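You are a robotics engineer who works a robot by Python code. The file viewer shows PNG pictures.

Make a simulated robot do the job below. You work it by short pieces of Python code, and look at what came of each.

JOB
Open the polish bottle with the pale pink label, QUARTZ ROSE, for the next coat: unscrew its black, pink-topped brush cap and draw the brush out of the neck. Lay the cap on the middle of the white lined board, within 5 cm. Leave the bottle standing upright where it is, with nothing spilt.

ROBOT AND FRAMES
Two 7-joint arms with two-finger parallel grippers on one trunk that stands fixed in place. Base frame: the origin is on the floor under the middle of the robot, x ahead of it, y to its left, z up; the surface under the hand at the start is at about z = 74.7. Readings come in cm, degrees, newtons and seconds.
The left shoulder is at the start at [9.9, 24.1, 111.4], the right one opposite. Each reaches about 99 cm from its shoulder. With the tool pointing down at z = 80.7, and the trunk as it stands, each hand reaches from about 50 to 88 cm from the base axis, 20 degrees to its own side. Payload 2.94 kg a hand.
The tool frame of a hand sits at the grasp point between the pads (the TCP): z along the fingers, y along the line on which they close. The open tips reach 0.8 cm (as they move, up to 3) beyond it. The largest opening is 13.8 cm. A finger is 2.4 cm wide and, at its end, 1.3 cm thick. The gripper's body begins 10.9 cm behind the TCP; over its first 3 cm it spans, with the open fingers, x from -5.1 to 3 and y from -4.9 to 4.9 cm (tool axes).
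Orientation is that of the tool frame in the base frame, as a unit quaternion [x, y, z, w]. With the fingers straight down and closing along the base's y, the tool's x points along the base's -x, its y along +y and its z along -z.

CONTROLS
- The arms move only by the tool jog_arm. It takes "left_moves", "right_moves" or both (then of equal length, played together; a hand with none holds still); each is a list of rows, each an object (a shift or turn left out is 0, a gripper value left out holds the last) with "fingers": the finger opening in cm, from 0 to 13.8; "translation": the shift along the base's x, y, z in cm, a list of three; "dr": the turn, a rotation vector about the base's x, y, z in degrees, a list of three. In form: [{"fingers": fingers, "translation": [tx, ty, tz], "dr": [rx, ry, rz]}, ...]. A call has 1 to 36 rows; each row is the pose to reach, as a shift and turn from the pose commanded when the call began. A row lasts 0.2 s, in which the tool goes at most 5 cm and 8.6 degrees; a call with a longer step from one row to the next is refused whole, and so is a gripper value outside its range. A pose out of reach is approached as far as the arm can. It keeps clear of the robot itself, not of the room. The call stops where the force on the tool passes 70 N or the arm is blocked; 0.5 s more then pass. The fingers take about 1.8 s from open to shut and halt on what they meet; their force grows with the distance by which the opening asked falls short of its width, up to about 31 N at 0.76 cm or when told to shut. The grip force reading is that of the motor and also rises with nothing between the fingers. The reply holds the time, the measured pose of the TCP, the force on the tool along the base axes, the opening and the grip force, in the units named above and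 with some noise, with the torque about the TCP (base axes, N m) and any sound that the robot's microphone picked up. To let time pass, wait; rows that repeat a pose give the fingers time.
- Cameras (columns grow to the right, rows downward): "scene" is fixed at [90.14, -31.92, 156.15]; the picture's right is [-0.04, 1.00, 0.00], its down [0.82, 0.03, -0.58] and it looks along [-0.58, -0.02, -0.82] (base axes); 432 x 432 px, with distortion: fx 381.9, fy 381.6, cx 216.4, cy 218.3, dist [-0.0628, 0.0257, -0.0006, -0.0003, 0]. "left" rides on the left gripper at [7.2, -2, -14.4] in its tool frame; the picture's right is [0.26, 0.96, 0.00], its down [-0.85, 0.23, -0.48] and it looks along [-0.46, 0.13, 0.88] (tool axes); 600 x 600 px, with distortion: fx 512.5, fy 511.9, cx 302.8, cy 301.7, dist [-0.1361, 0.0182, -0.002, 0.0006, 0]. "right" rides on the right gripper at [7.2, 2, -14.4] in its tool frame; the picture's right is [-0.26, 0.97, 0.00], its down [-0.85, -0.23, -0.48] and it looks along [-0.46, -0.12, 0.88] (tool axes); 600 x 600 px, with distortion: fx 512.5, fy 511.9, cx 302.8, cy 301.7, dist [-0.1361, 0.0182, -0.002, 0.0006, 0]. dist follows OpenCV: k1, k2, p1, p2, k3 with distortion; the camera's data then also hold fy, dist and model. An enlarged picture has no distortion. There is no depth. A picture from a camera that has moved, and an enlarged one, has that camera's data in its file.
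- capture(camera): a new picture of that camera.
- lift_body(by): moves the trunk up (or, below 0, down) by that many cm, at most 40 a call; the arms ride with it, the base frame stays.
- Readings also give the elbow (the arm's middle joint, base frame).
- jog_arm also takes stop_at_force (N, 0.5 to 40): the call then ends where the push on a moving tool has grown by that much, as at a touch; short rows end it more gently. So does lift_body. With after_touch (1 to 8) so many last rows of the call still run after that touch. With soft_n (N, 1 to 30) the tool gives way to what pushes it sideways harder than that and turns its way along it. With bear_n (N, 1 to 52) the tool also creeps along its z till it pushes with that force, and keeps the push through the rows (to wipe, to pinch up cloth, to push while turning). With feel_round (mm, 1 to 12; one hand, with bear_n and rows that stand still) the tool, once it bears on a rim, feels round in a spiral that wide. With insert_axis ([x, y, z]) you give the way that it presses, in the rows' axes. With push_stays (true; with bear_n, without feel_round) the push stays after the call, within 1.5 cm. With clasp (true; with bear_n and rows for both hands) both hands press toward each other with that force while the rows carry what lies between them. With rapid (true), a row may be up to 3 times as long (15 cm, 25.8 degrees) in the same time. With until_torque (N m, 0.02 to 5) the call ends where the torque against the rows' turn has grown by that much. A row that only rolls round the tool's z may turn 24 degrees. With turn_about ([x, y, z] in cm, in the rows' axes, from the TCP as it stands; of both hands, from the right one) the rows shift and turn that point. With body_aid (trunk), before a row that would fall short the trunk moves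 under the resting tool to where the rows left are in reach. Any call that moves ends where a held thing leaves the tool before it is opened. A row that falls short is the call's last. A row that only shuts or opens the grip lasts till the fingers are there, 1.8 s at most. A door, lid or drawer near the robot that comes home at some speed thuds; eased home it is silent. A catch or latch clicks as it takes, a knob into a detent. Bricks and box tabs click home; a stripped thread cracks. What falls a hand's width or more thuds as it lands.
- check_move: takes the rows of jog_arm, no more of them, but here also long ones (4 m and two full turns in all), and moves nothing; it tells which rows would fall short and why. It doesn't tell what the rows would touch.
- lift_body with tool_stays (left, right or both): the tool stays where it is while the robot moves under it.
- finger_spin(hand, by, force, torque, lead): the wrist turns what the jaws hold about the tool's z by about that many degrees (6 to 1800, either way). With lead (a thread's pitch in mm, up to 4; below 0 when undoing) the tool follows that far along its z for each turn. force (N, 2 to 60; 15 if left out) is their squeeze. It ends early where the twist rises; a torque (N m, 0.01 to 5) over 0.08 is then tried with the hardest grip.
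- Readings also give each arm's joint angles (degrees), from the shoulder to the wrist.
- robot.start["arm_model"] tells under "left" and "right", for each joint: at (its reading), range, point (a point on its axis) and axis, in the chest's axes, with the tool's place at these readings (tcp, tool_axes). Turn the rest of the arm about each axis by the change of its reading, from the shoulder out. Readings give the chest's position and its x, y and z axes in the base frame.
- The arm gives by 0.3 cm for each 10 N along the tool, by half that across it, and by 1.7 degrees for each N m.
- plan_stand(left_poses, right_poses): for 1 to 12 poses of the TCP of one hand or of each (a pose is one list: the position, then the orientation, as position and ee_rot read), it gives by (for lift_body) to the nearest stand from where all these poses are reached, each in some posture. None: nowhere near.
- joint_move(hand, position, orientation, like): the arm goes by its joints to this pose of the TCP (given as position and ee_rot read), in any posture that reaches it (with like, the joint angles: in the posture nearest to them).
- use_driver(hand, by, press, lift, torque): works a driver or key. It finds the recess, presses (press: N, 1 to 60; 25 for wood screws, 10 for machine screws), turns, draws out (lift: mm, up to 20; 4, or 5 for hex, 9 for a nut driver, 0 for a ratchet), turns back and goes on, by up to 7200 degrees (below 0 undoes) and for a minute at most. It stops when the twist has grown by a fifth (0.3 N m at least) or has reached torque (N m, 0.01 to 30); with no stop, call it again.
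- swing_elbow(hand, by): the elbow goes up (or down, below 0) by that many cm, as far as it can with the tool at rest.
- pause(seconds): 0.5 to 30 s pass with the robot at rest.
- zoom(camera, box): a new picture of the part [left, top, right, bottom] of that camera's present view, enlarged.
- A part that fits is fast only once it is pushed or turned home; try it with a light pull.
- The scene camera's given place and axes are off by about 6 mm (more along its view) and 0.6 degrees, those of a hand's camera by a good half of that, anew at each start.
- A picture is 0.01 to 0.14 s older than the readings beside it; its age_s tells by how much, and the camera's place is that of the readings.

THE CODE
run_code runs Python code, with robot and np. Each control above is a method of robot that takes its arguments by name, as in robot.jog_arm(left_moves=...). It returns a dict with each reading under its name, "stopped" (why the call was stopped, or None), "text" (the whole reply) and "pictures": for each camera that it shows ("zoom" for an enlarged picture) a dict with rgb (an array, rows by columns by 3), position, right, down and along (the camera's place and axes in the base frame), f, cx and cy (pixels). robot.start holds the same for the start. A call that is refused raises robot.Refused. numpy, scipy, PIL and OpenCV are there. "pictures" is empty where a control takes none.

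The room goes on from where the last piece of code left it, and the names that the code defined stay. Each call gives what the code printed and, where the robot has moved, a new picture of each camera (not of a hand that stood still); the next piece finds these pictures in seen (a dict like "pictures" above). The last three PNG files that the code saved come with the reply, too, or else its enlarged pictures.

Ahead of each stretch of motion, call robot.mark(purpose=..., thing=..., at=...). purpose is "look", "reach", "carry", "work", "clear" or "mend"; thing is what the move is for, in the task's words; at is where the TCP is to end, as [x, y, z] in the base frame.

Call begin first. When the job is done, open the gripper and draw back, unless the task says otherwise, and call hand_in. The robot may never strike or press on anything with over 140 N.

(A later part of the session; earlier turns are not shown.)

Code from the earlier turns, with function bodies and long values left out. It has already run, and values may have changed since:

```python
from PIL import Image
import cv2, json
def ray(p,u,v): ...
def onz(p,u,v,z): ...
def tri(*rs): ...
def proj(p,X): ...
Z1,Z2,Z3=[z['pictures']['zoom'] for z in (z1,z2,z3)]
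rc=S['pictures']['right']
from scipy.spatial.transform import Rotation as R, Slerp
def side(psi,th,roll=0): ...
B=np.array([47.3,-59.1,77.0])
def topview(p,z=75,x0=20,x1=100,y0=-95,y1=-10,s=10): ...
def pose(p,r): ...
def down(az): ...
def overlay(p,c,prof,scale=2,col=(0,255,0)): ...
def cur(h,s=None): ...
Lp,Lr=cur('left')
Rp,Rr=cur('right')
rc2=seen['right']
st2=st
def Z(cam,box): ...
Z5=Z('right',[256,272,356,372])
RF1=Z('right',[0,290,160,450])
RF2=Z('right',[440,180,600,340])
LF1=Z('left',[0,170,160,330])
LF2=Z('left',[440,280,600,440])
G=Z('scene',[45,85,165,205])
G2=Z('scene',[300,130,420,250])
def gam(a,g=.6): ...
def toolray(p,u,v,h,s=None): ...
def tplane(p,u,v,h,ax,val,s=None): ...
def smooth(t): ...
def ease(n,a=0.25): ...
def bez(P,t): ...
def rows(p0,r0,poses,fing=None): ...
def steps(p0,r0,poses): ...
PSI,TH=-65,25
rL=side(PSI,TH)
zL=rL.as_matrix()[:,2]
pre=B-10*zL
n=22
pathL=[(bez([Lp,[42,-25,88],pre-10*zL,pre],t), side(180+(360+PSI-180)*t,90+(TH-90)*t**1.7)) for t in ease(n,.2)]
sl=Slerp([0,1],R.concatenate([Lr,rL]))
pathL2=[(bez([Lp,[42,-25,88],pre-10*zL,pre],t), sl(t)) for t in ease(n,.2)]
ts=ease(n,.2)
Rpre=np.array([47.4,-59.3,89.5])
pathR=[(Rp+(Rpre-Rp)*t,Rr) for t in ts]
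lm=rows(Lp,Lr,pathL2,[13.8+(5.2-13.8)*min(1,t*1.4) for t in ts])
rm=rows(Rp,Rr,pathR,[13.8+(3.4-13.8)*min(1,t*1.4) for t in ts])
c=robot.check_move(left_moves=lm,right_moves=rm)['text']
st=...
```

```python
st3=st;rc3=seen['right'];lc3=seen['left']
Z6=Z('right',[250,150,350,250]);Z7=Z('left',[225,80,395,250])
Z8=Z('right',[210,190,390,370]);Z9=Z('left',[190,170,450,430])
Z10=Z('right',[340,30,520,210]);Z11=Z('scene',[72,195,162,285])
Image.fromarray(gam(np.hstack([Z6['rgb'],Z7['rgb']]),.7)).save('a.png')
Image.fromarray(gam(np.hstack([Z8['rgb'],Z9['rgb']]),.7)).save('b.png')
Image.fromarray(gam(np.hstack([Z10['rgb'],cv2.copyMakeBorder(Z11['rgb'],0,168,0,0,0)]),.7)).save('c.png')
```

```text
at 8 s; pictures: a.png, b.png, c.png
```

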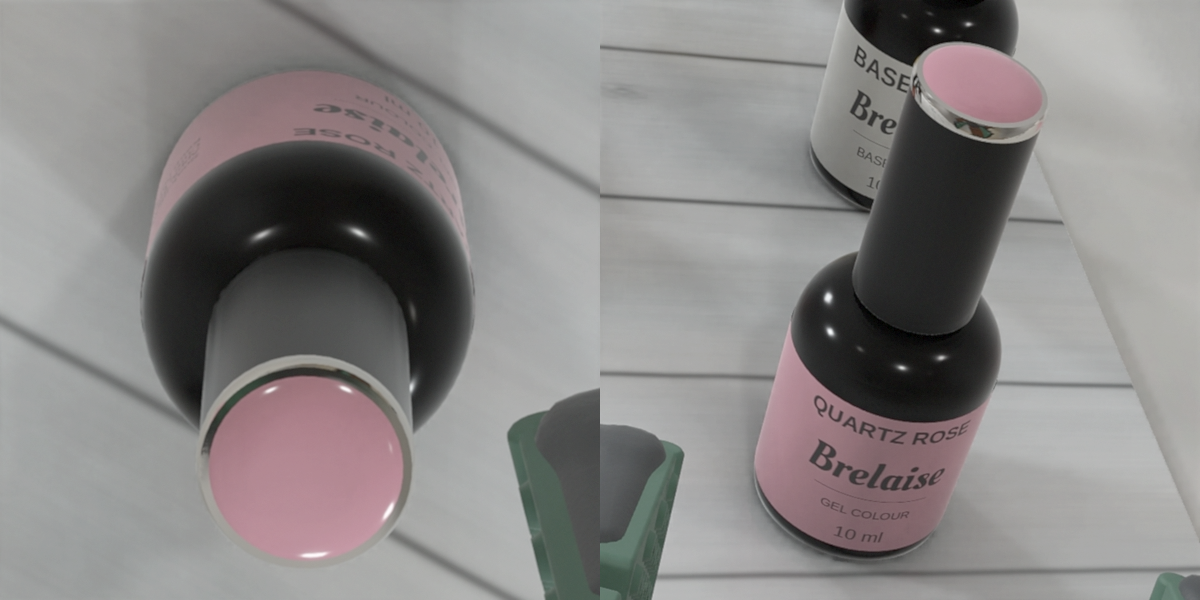

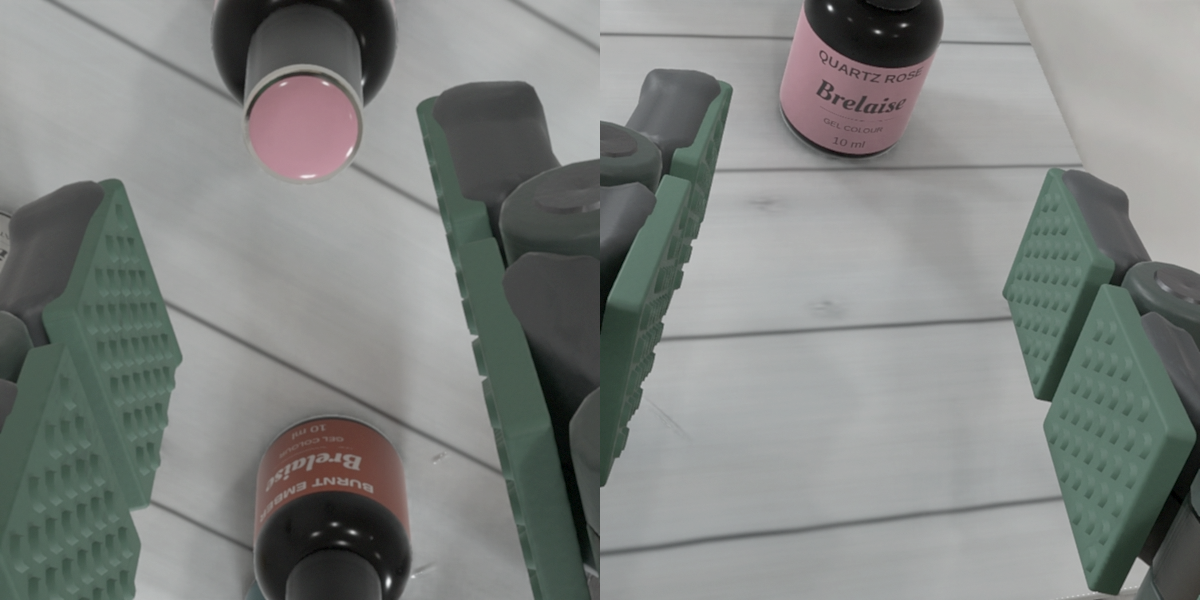

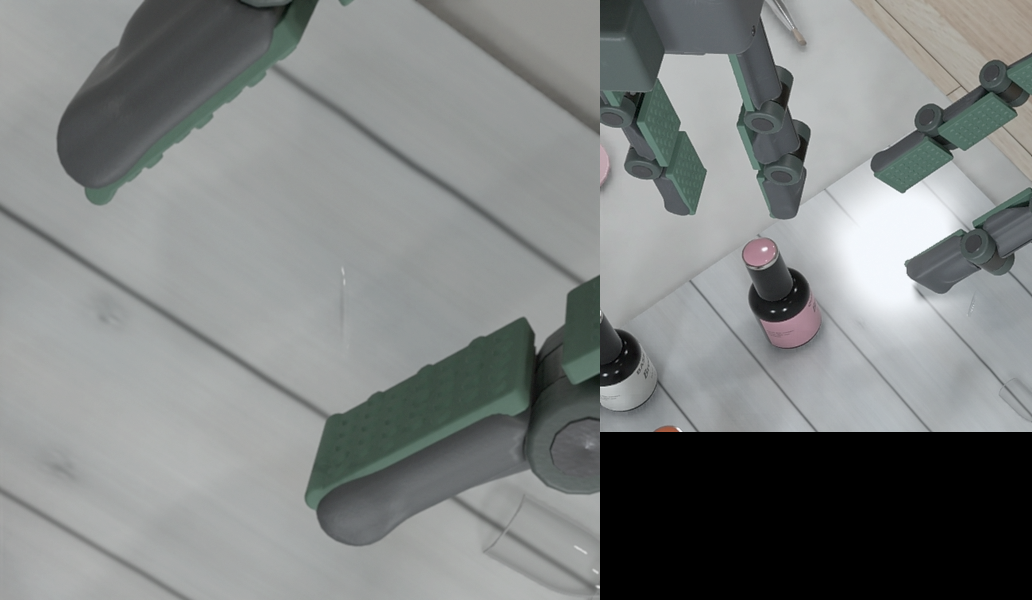

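```python
from scipy.optimize import least_squares
def corr(p,c):
    M=np.c_[p['right'],p['down'],p['along']]
    M2=M@R.from_rotvec(c[3:],degrees=True).as_matrix()
    q=dict(p);q['position']=np.array(p['position'])+M@c[:3];q['right'],q['down'],q['along']=M2.T
    return q
obsW={'cap':[('s',Z1,191,149.5),('r',Z2,302,410),('r',Z5,302.5,483),('r',Z6,306,465),('l',Z7,381.5,84),('s',Z11,159.5,251)],
 'A':[('s',Z1,368,9),('r',rc,316,93),('r',rc2,322,117)],
 'B':[('s',Z3,44,222),('r',rc,176,345),('r',rc2,141,435),('r',rc3,100,376)],
 'orange':[('s',Z1,86,362),('r',rc,311,353),('r',rc2,313.5,466.5),('r',rc3,311.5,400)],
 'knot':[('r',Z2,497,177),('r',Z10,62,465),('l',Z9,163,204)],
 'knot2':[('r',Z2,545,18),('r',Z10,107,314),('l',Z9,224,306)]}
obsT=[('right',st3,0,1,-1,'r',Z8,122,181),('right',st3,0,-1,-1,'r',Z8,183,361),('right',st3,0,1,1,'r',Z8,416,108),
('right',st3,0,-1,-1,'s',Z11,92,214),('right',st3,0,1,-1,'s',Z11,106,172),('right',st3,0,-1,1,'s',Z11,173,217),
('left',st3,1,1,-1,'l',Z9,133,88),('left',st3,1,1,1,'l',Z9,451,168),('left',st3,1,-1,1,'l',Z9,403,294),
('left',st3,1,1,-1,'r',Z10,306,497),('left',st3,1,-1,-1,'r',Z10,328,415),('left',st3,1,1,1,'r',Z10,101,205),
('left',st3,1,1,1,'s',Z11,275,179),('left',st3,1,-1,1,'s',Z11,303,194),('left',st3,1,1,-1,'s',Z11,305,262),
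('right',st2,2,1,-1,'r',RF1,396,56),('right',st2,2,-1,-1,'r',RF1,490,240),('right',st2,2,1,1,'r',RF2,201,110),('right',st2,2,-1,1,'r',RF2,220,338),
('left',st2,2,1,-1,'l',LF1,408,113),('left',st2,2,-1,-1,'l',LF1,388,347),('left',st2,2,1,1,'l',LF2,251,72),('left',st2,2,-1,1,'l',LF2,152,262)]
names=list(obsW)
def unpack(x):
    return {'s':x[:6],'r':x[6:12],'l':x[12:18]},x[18],x[19:25].reshape(3,2),dict(zip(names,x[25:].reshape(-1,3)))
def err(p,c,u,v,X):
    q=corr(p,c);o,d=ray(q,u,v);e=(X-o)-d*((X-o)@d);return np.array([e@q['right'],e@q['down']])
def res(x):
    C,w,T,W=unpack(x);r=[C['s']/[.5,.5,1,.5,.5,.5],C['r']/[.25,.25,.4,.3,.3,.3],C['l']/[.25,.25,.4,.3,.3,.3]]
    for k,ob in obsW.items():
        for c,p,u,v in ob: r.append(err(p,C[c],u,v,W[k])/(.05 if k=='cap' else .1))
    for h,s,i,sx,sy,c,p,u,v in obsT:
        P,rr=cur(h,s);r.append(err(p,C[c],u,v,P+rr.apply([sx*w,sy*T[i,0],T[i,1]]))/(.05 if c==h[0] else .1))
    return np.concatenate(r)
x0=np.r_[np.zeros(18),1.1,1.7,2.8,2.6,2.7,6.9,.8,np.concatenate([tri(*[ray(p,u,v) for c,p,u,v in obsW[k]])[0] for k in names])]
sol=least_squares(res,x0);C,w,T,W=unpack(sol.x)
print(C,w,T,W,sep='\n');print(sol.fun)
print(np.sqrt(np.diag(np.linalg.inv(sol.jac.T@sol.jac)))[18:28])
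print(tri(ray(Z6,306,465),ray(Z7,381.5,84)))
zt=W['cap'][2]
prof=[(1.45,zt-7.1),(1.5,zt-4.1),(.9,zt-3),(.85,zt)]
Image.fromarray(np.hstack([overlay(corr(Z6,C['r']),W['cap'],prof,1.5),overlay(corr(Z7,C['l']),W['cap'],prof,1.5)])).save('a.png')
```

```text
{'s': array([-0.36,  0.28, -0.33,  0.12, -0.04, -0.54]), 'r': array([ 0.21, -0.28, -0.31, -0.21,  0.16,  0.04]), 'l': array([-0.34,  0.03, -0.01, -0.07,  0.02,  0.06])}
1.19144326111734
[[1.73 3.  ]
 [2.6  2.82]
 [7.03 1.17]]
{'cap': array([ 47.52, -59.17,  82.06]), 'A': array([ 35.1 , -54.79,  74.93]), 'B': array([ 57.33, -77.25,  74.56]), 'orange': array([ 57.45, -61.27,  82.  ]), 'knot': array([ 47.35, -55.7 ,  74.95]), 'knot2': array([ 44.91, -54.34,  74.95])}
[-0.72  0.56 -0.33  0.24 -0.09 -1.08  0.85 -1.13 -0.76 -0.7   0.55  0.13
 -1.37  0.13 -0.02 -0.25  0.08  0.19 -0.48 -0.77  0.01 -0.52  0.14  0.58
  0.35  0.6   0.37  0.77  0.03  0.66  0.19 -0.04  0.03 -0.   -0.19  0.12
  0.51  0.15 -0.33  0.09  0.16  0.24 -0.31 -0.12 -0.52  0.07 -0.01 -0.44
  0.27  0.27  0.14 -0.1  -0.05  0.08  0.18  0.37  0.36  0.31 -0.23  0.13
  0.3   0.28  0.29  0.28 -0.22  0.59  0.11  0.53  0.75 -0.14  0.95  0.89
  0.2   0.07 -1.35  0.89 -1.11 -1.83 -0.77 -1.39 -0.57 -0.98  1.09 -0.14
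  0.97  0.68  0.87  0.54  0.66 -0.99  0.21 -0.08 -0.09 -0.63 -0.61  0.15
 -0.5  -0.89 -0.85 -0.59 -0.67 -1.44  0.41  1.02  0.44  0.35  0.57  1.2
  0.34  0.7 ]
[0.02 0.03 0.1  0.03 0.06 0.06 0.09 0.03 0.04 0.08]
(array([ 47.49, -59.52,  82.15]), [0.13, 0.13])
at 8 s; pictures: a.png
```

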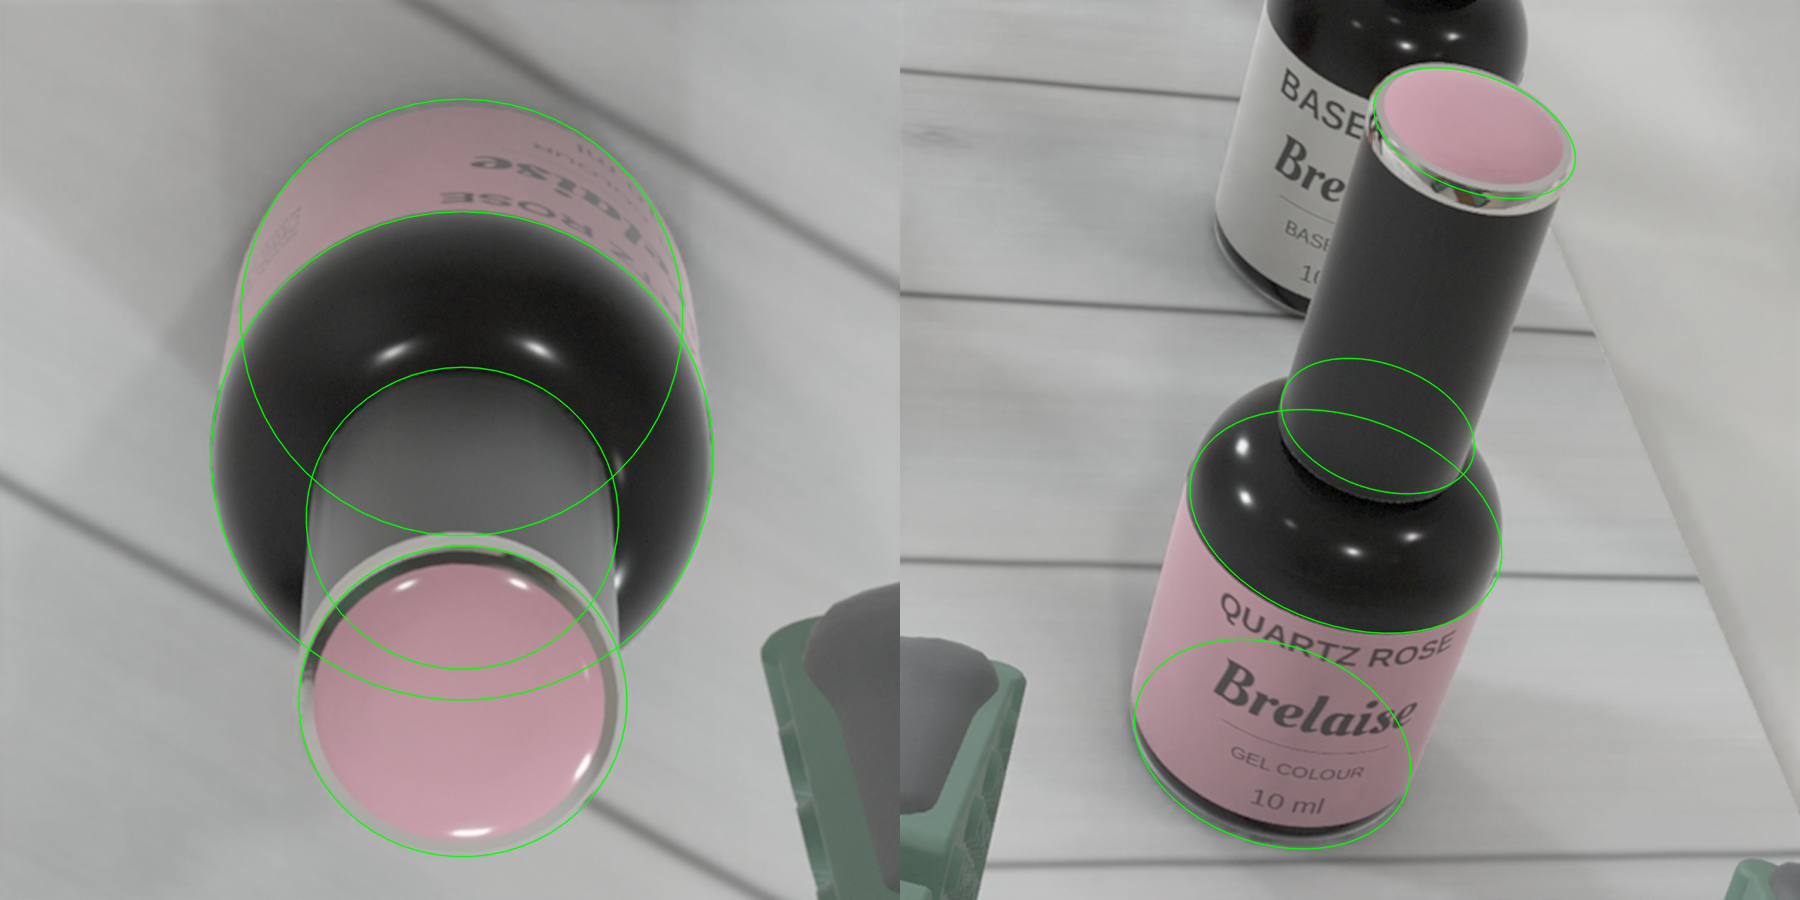

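```python
AX=W['cap'][:2].copy();ZB=74.95
Lp,Lr=cur('left')
gL=np.r_[AX,77.0]-1.6*zL
sl=Slerp([0,1],R.concatenate([Lr,rL]))
path=[(Lp+(gL-Lp)*t,sl(t)) for t in ease(8,.35)]
robot.mark(purpose='reach',thing='QUARTZ ROSE polish bottle',at=[float(x) for x in gL])
st=robot.jog_arm(left_moves=rows(Lp,Lr,path,[5.2]*5+[4.8,4.4,4.0]));print(gL,st['text'])
Lp,Lr=cur('left');print('bottle in tool',Lr.inv().apply(np.r_[AX,77.0]-Lp))
if abs(Lr.inv().apply(np.r_[AX,77.0]-Lp)[1])<.15 and not st['stopped']:
    st=robot.jog_arm(left_moves=[{'fingers':3.3},{'fingers':2.0},{'fingers':2.0}]);print(st['text'])
```

```text
[ 46.91 -57.86  77.68] clock: 10.1
left_position: [46.89, -57.93, 77.75]
left_ee_rot: [0.71, -0.456, 0.452, 0.289]
left_ft_force: [0.0, 0.4, -0.3]
left_torque: [-0.01, 0.04, -0.01]
left_finger_gap: 4.03
left_grasp_force: 0.0
left_joint angles: [113.5, -17.5, -67.8, 57.4, -144.7, 41.1, 52.8]
left_elbow: [42.44, -2.23, 92.74]
right_position: [47.19, -59.2, 89.58]
right_ee_rot: [0.0, 1.0, 0.001, 0.001]
right_ft_force: [0.7, -0.4, 0.0]
right_torque: [-0.01, 0.02, 0.01]
right_finger_gap: 3.36
right_grasp_force: 0.0
right_joint angles: [71.9, 127.7, -46.0, 110.7, 120.6, -91.7, 11.9]
right_elbow: [11.47, -56.89, 112.72]
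left joints allow a turn about the tool's z of: [280.0, -140.0]
trunk travel left (down, up): [-11.5, 61.9]
chest position: [11.43, -0.06, 94.52]
chest axes: [[0.9485, 0.0002, -0.3167], [0.0, 1.0, 0.0007], [0.3167, -0.0006, 0.9485]]
bottle in tool [-0.09 -0.05  1.58]
clock: 11.8
left_position: [46.91, -57.92, 77.74]
left_ee_rot: [0.709, -0.455, 0.453, 0.291]
left_ft_force: [0.5, 1.0, 0.9]
left_mean force: [0.19, 0.07, -0.15]
left_torque: [-0.05, 0.01, 0.01]
left_finger_gap: 2.87
left_grasp_force: 30.3
left_joint angles: [113.3, -17.3, -67.8, 57.7, -145.2, 41.0, 53.2]
left_elbow: [42.54, -2.29, 92.31]
right_position: [47.21, -59.2, 89.53]
right_ee_rot: [0.0, 1.0, 0.001, 0.0]
right_ft_force: [0.3, -0.3, 0.5]
right_mean force: [-0.06, 0.07, 0.02]
right_torque: [-0.01, -0.03, -0.01]
right_finger_gap: 3.36
right_grasp_force: 0.0
right_joint angles: [71.9, 127.7, -46.0, 110.8, 120.6, -91.7, 11.9]
right_elbow: [11.47, -56.89, 112.72]
left joints allow a turn about the tool's z of: [280.0, -140.0]
trunk travel left (down, up): [-11.5, 61.9]
chest position: [11.45, -0.07, 94.51]
chest axes: [[0.9484, 0.0002, -0.3169], [0.0, 1.0, 0.0008], [0.3169, -0.0007, 0.9484]]
at 12 s; pictures: scene, left
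```

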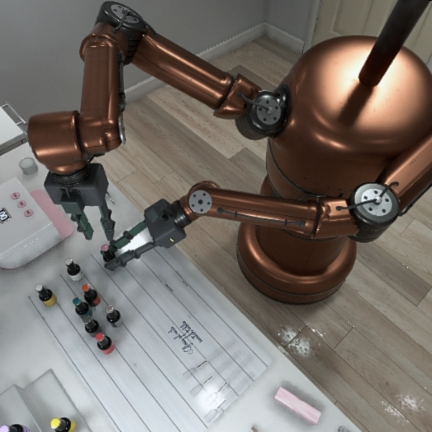

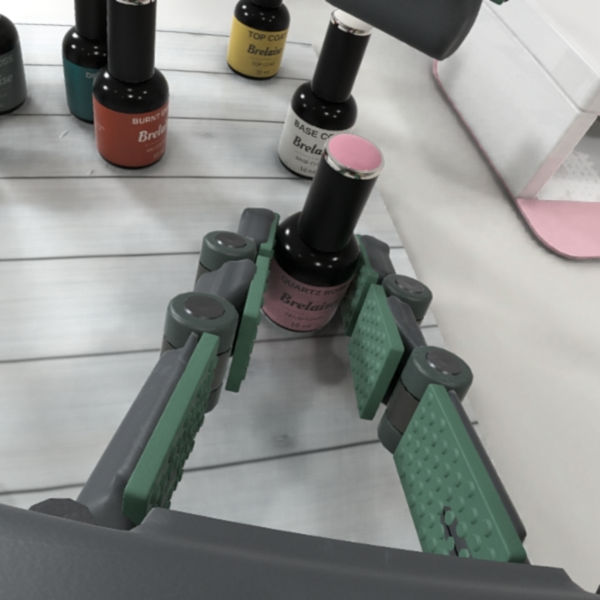

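```python
st4=st;lc4=seen['left']
Z12=Z('right',[250,150,350,250]);Z13=Z('left',[215,120,435,340]);Z14=Z('scene',[40,160,200,320])
Image.fromarray(np.hstack([overlay(corr(Z12,C['r']),W['cap'],prof,1.5),overlay(corr(Z13,C['l']),W['cap'],prof,1.5)])).save('a.png')
Image.fromarray(gam(Z14['rgb'])).resize((864,864)).save('b.png')
```

```text
at 12 s; pictures: a.png, b.png
```

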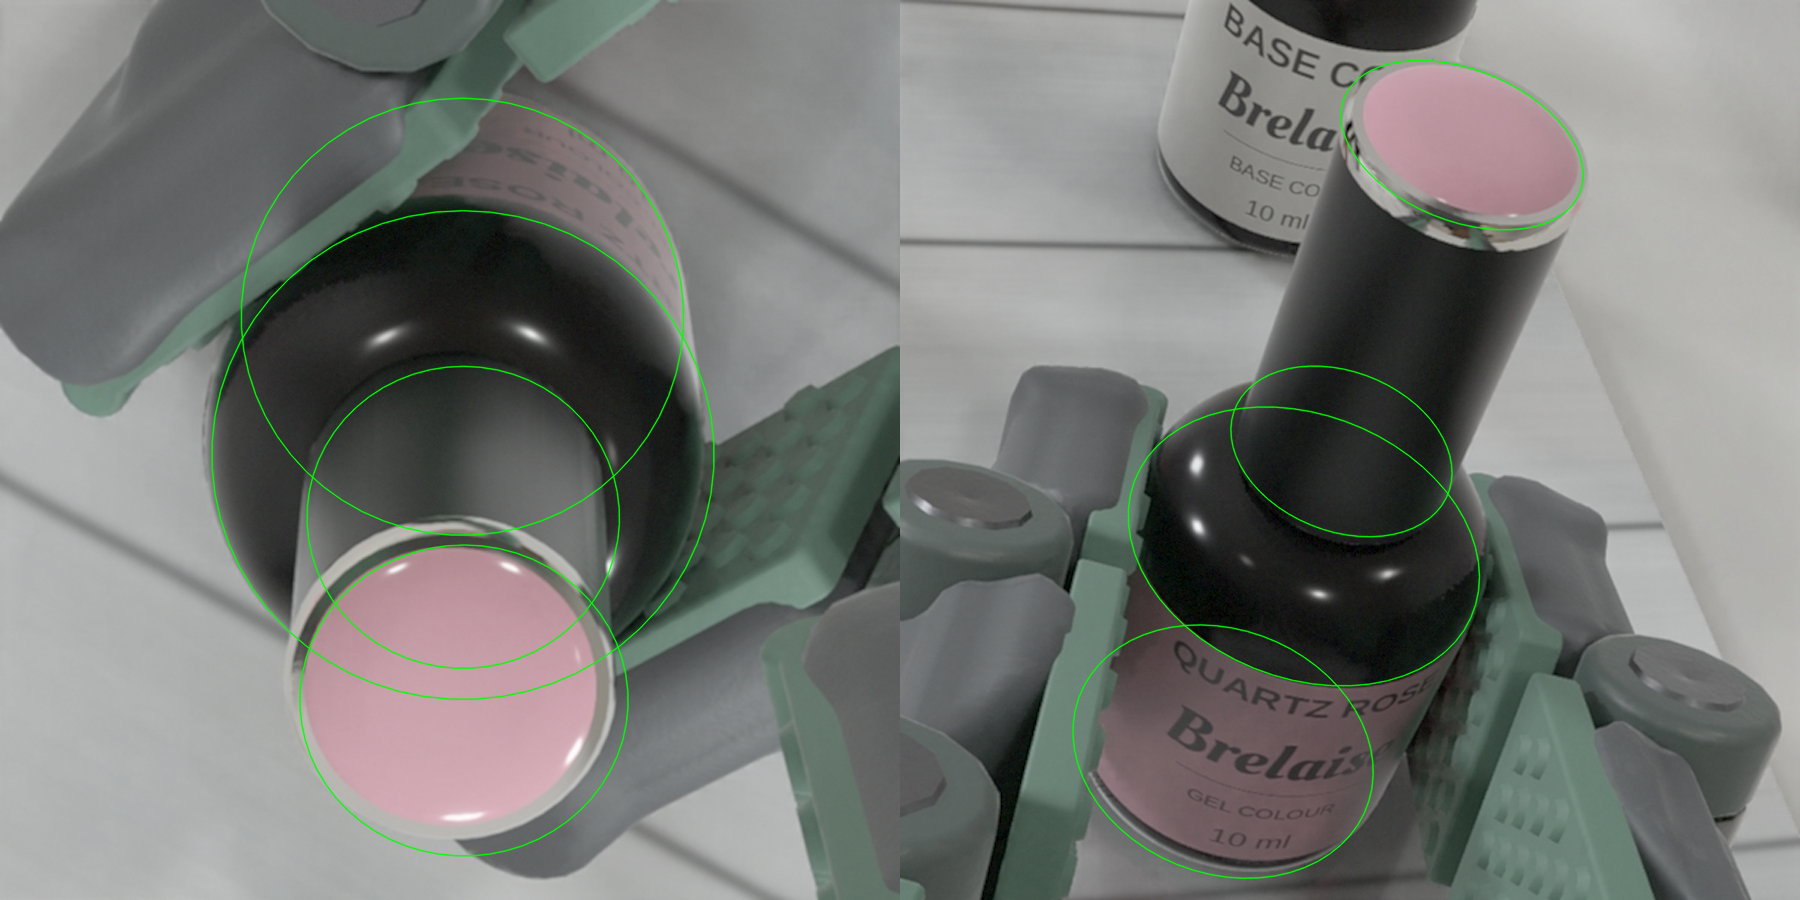

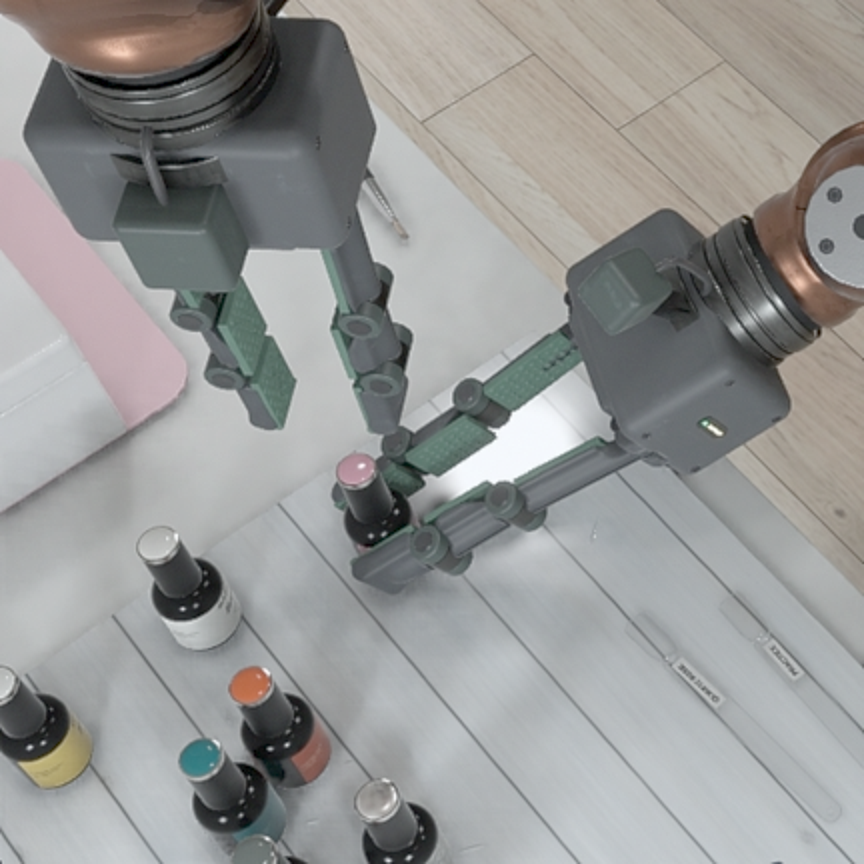

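```python
AX=onz(corr(Z12,C['r']),301,454.5,zt)[:2];print(AX)
Rp,Rr=cur('right');rD=down(180)
gR=np.r_[AX,83.05]+[0,.03,0]
path=[(Rp+(gR-Rp)*np.array([min(1,t*1.6),min(1,t*1.6),t]),Rr) for t in ease(7,.35)]
robot.mark(purpose='reach',thing='black, pink-topped brush cap',at=[float(x) for x in gR])
st=robot.jog_arm(right_moves=rows(Rp,Rr,path,[3.4,3.4,3.4,3.4,3.05,2.7,2.7]));print(gR,st['text'])
Z15=Z('right',[200,170,400,370]);Z16=Z('left',[215,70,485,340])
cc=np.r_[AX,zt]
Image.fromarray(np.hstack([overlay(corr(Z15,C['r']),cc,prof,1.5),overlay(corr(Z16,C['l']),cc,prof,1.5)])).save('a.png')
```

```text
[ 47.4 -59.2]
[ 47.4  -59.17  83.05] clock: 13.6
left_position: [46.94, -57.92, 77.75]
left_ee_rot: [0.71, -0.454, 0.454, 0.29]
left_ft_force: [-0.2, 0.0, -0.6]
left_torque: [-0.02, -0.03, -0.03]
left_finger_gap: 2.87
left_grasp_force: 29.6
left_joint angles: [113.3, -17.3, -67.8, 57.7, -145.2, 41.0, 53.2]
left_elbow: [42.54, -2.29, 92.31]
right_position: [47.36, -59.28, 83.16]
right_ee_rot: [0.0, 1.0, 0.0, -0.001]
right_ft_force: [0.2, -0.7, 0.1]
right_torque: [0.01, -0.02, -0.02]
right_finger_gap: 2.77
right_grasp_force: 0.0
right_joint angles: [68.9, 127.7, -52.4, 115.3, 117.8, -81.5, 12.0]
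right_elbow: [11.88, -57.15, 112.93]
right joints allow a turn about the tool's z of: [180.0, -180.0]
trunk travel left (down, up): [-11.5, 61.9]
chest position: [11.45, -0.08, 94.51]
chest axes: [[0.9484, 0.0003, -0.317], [0.0, 1.0, 0.0008], [0.317, -0.0008, 0.9484]]
at 14 s; pictures: scene, right, a.png
```

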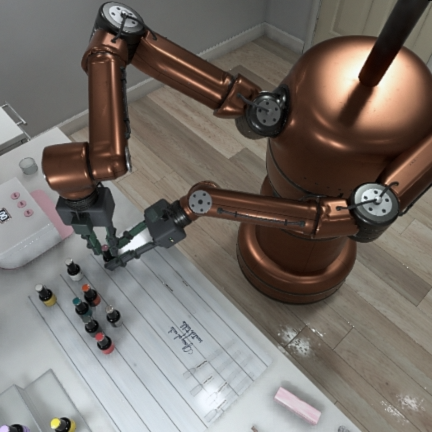

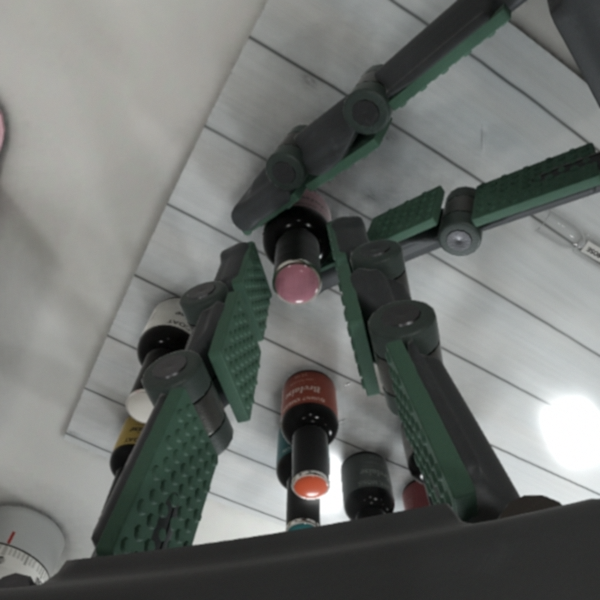

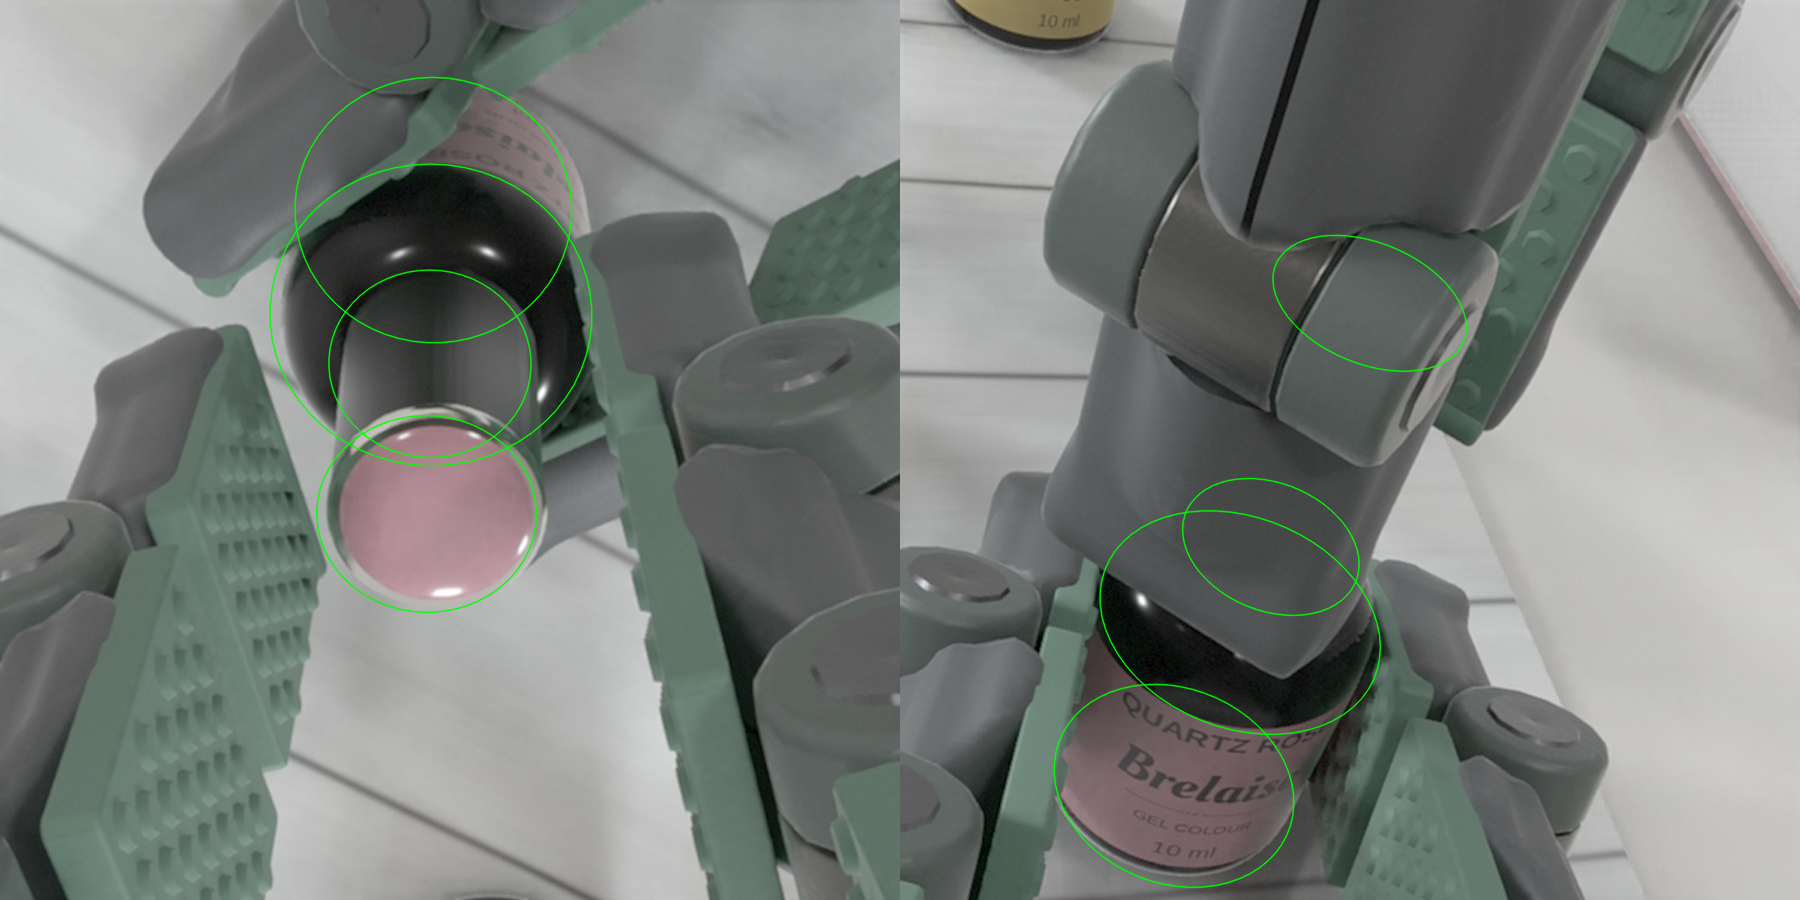

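```python
Rp,Rr=cur('right')
c=onz(corr(Z15,C['r']),437.5/1.5,508/1.5,zt);d=c[:2]-Rp[:2];print(c,d)
d=np.clip(d,-.14,.14)
robot.mark(purpose='work',thing='unscrew the black, pink-topped brush cap',at=[float(AX[0]),float(AX[1]),83.5])
tr=[float(d[0]),float(d[1]),-.05]
st=robot.jog_arm(right_moves=[{'translation':tr,'fingers':2.3},{'translation':tr,'fingers':0.8}])
def show(s):
    print('stopped',s['stopped'])
    print('\n'.join(l for l in s['text'].split('\n') if not any(k in l for k in('chest axes','trunk travel'))))
show(st)
if np.linalg.norm(st['right_ft_force'])<6:
    st=robot.finger_spin(hand='right',by=-360,force=30,torque=0.8,lead=-2.5);show(st)
```

```text
[ 47.36 -59.1   82.06] [-0.    0.18]
stopped None
clock: 14.5
left_position: [46.89, -57.85, 77.8]
left_ee_rot: [0.71, -0.454, 0.454, 0.291]
left_ft_force: [-0.5, 2.1, 0.4]
left_torque: [-0.04, 0.0, 0.02]
left_finger_gap: 2.87
left_grasp_force: 30.7
left_joint angles: [113.2, -17.2, -67.8, 57.9, -145.4, 41.1, 53.4]
left_elbow: [42.96, -2.36, 92.36]
right_position: [47.45, -59.12, 83.17]
right_ee_rot: [0.0, 1.0, -0.001, -0.001]
right_ft_force: [-0.9, -2.9, -0.3]
right_torque: [-0.1, -0.02, 0.01]
right_finger_gap: 1.72
right_grasp_force: 27.9
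right_joint angles: [68.8, 127.8, -52.5, 115.6, 117.7, -81.3, 12.2]
right_elbow: [11.77, -56.98, 112.55]
right joints allow a turn about the tool's z of: [180.0, -180.0]
chest position: [11.44, -0.07, 94.51]
stopped None
clock: 38.6
left_position: [46.97, -57.88, 77.93]
left_ee_rot: [0.709, -0.456, 0.454, 0.29]
left_ft_force: [-0.3, -0.5, -0.2]
left_mean force: [0.15, -0.53, -2.59]
left_torque: [0.01, -0.03, 0.01]
left_finger_gap: 2.8
left_grasp_force: 28.0
left_joint angles: [113.6, -17.2, -67.6, 57.9, -145.0, 41.3, 53.0]
left_elbow: [42.88, -2.34, 92.71]
right_position: [47.45, -58.98, 83.31]
right_ee_rot: [0.0, 1.0, 0.002, -0.003]
right_ft_force: [-0.1, 0.0, 0.4]
right_mean force: [0.15, 0.34, 1.29]
right_torque: [0.01, -0.02, -0.01]
right_finger_gap: 2.6
right_grasp_force: 0.1
right_joint angles: [53.8, 131.4, -42.4, 114.3, 123.0, -76.2, 9.0]
right_elbow: [12.55, -54.97, 115.93]
chest position: [11.45, -0.07, 94.51]
fingers rolled: -360.0
strokes: 4
at 39 s; pictures: scene, left
```

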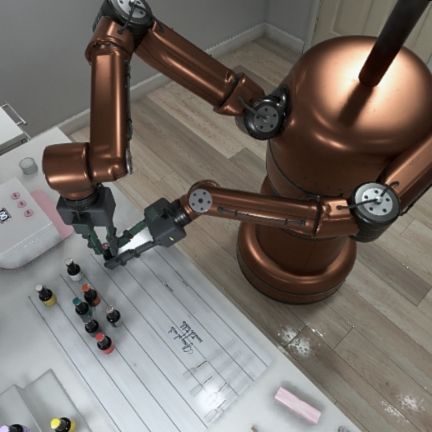

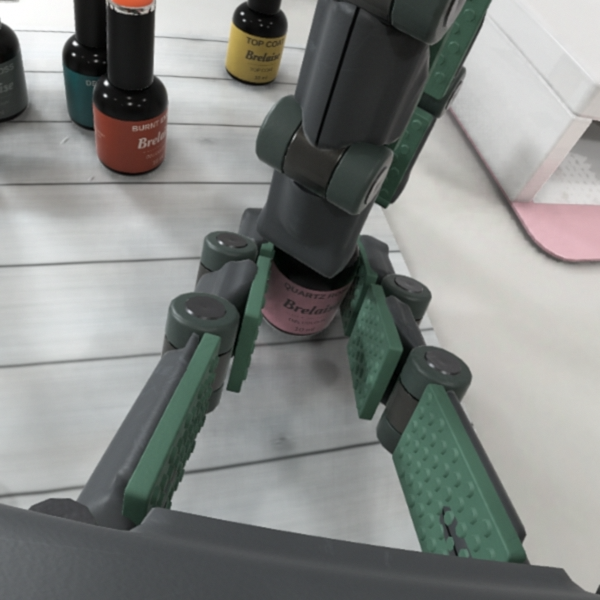

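```python
st5=st
Z17=Z('right',[200,170,400,370]);Z18=Z('left',[215,120,435,340]);Z19=Z('scene',[70,220,150,300])
Image.fromarray(np.hstack([overlay(corr(Z17,C['r']),cc,prof,1.5),overlay(corr(Z18,C['l']),cc,prof,1.5)])).save('a.png')
Image.fromarray(np.hstack([overlay(corr(z,C['s']),cc,prof,4)[350:1150,500:1300] for z in (Z1,Z19)])).save('b.png')
```

```text
at 39 s; pictures: a.png, b.png
```

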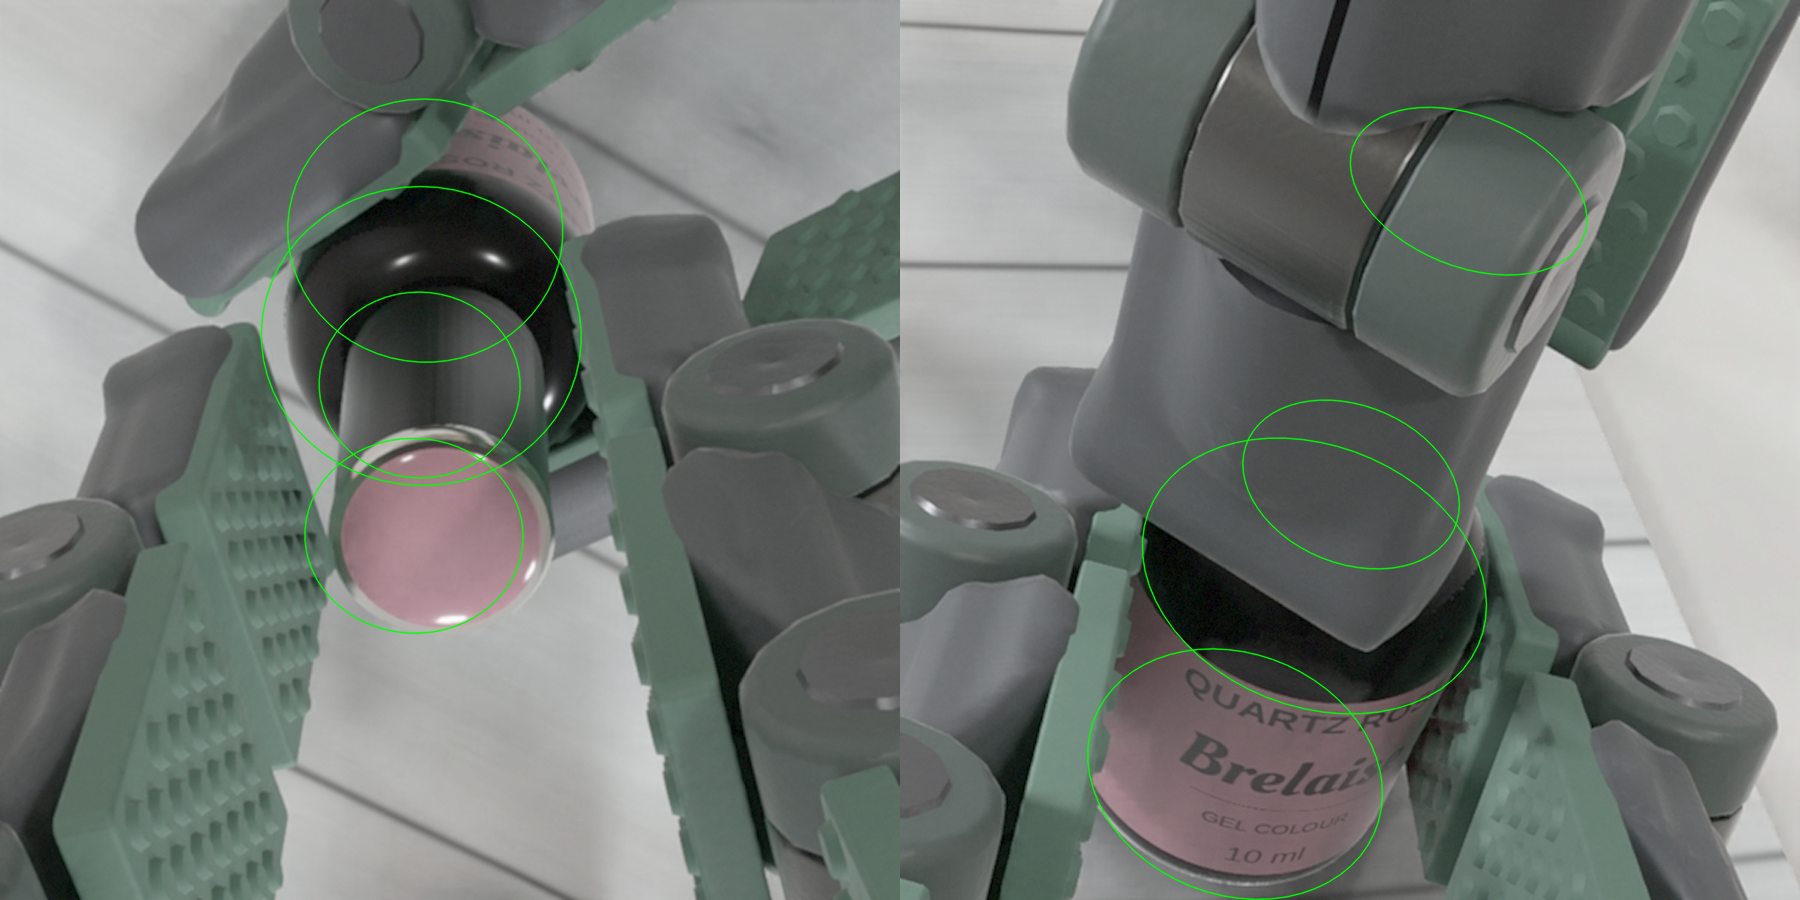

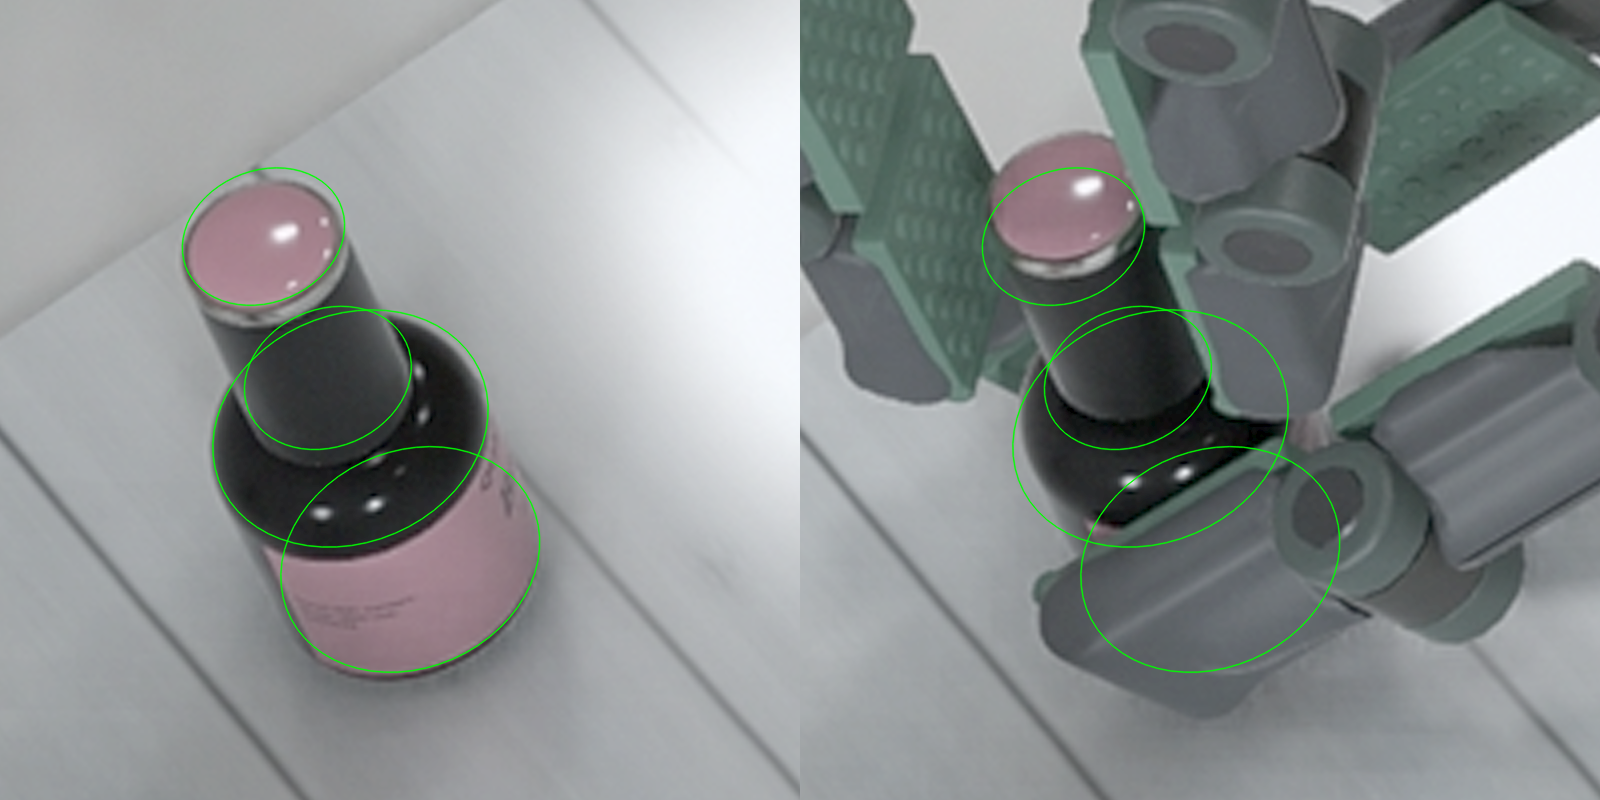

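```python
robot.mark(purpose='work',thing='unscrew the black, pink-topped brush cap',at=[47.45,-59.0,83.8])
st=robot.finger_spin(hand='right',by=-540,force=20,torque=0.5,lead=-2.7);show(st)
st6=st
Z20=Z('right',[200,170,400,370]);Z21=Z('left',[215,120,435,340]);Z22=Z('scene',[70,220,150,300])
Image.fromarray(np.hstack([overlay(corr(Z20,C['r']),cc,prof,1.5),overlay(corr(Z21,C['l']),cc,prof,1.5)])).save('a.png')
Image.fromarray(np.hstack([overlay(corr(z,C['s']),cc,prof,4)[350:1150,500:1300] for z in (Z19,Z22)])).save('b.png')
```

```text
stopped it has come off its thread and is still held
clock: 45.4
left_position: [46.94, -57.91, 77.92]
left_ee_rot: [0.708, -0.457, 0.453, 0.29]
left_ft_force: [0.4, 0.1, -1.5]
left_torque: [-0.01, 0.01, 0.0]
left_finger_gap: 2.8
left_grasp_force: 28.6
left_joint angles: [113.6, -17.3, -67.6, 57.9, -145.1, 41.3, 53.0]
left_elbow: [42.83, -2.37, 92.62]
right_position: [47.33, -59.01, 83.89]
right_ee_rot: [0.985, -0.174, -0.001, 0.002]
right_ft_force: [-0.4, 0.2, 0.9]
right_torque: [-0.01, -0.04, 0.0]
right_finger_gap: 1.68
right_grasp_force: 31.2
right_joint angles: [71.0, 127.5, -53.0, 115.2, 117.6, -83.2, -147.5]
right_elbow: [11.71, -57.35, 112.44]
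chest position: [11.45, -0.07, 94.51]
fingers rolled: -160.0
strokes: 2
stopped: it has come off its thread and is still held
at 45 s; pictures: scene, right, a.png, b.png
```

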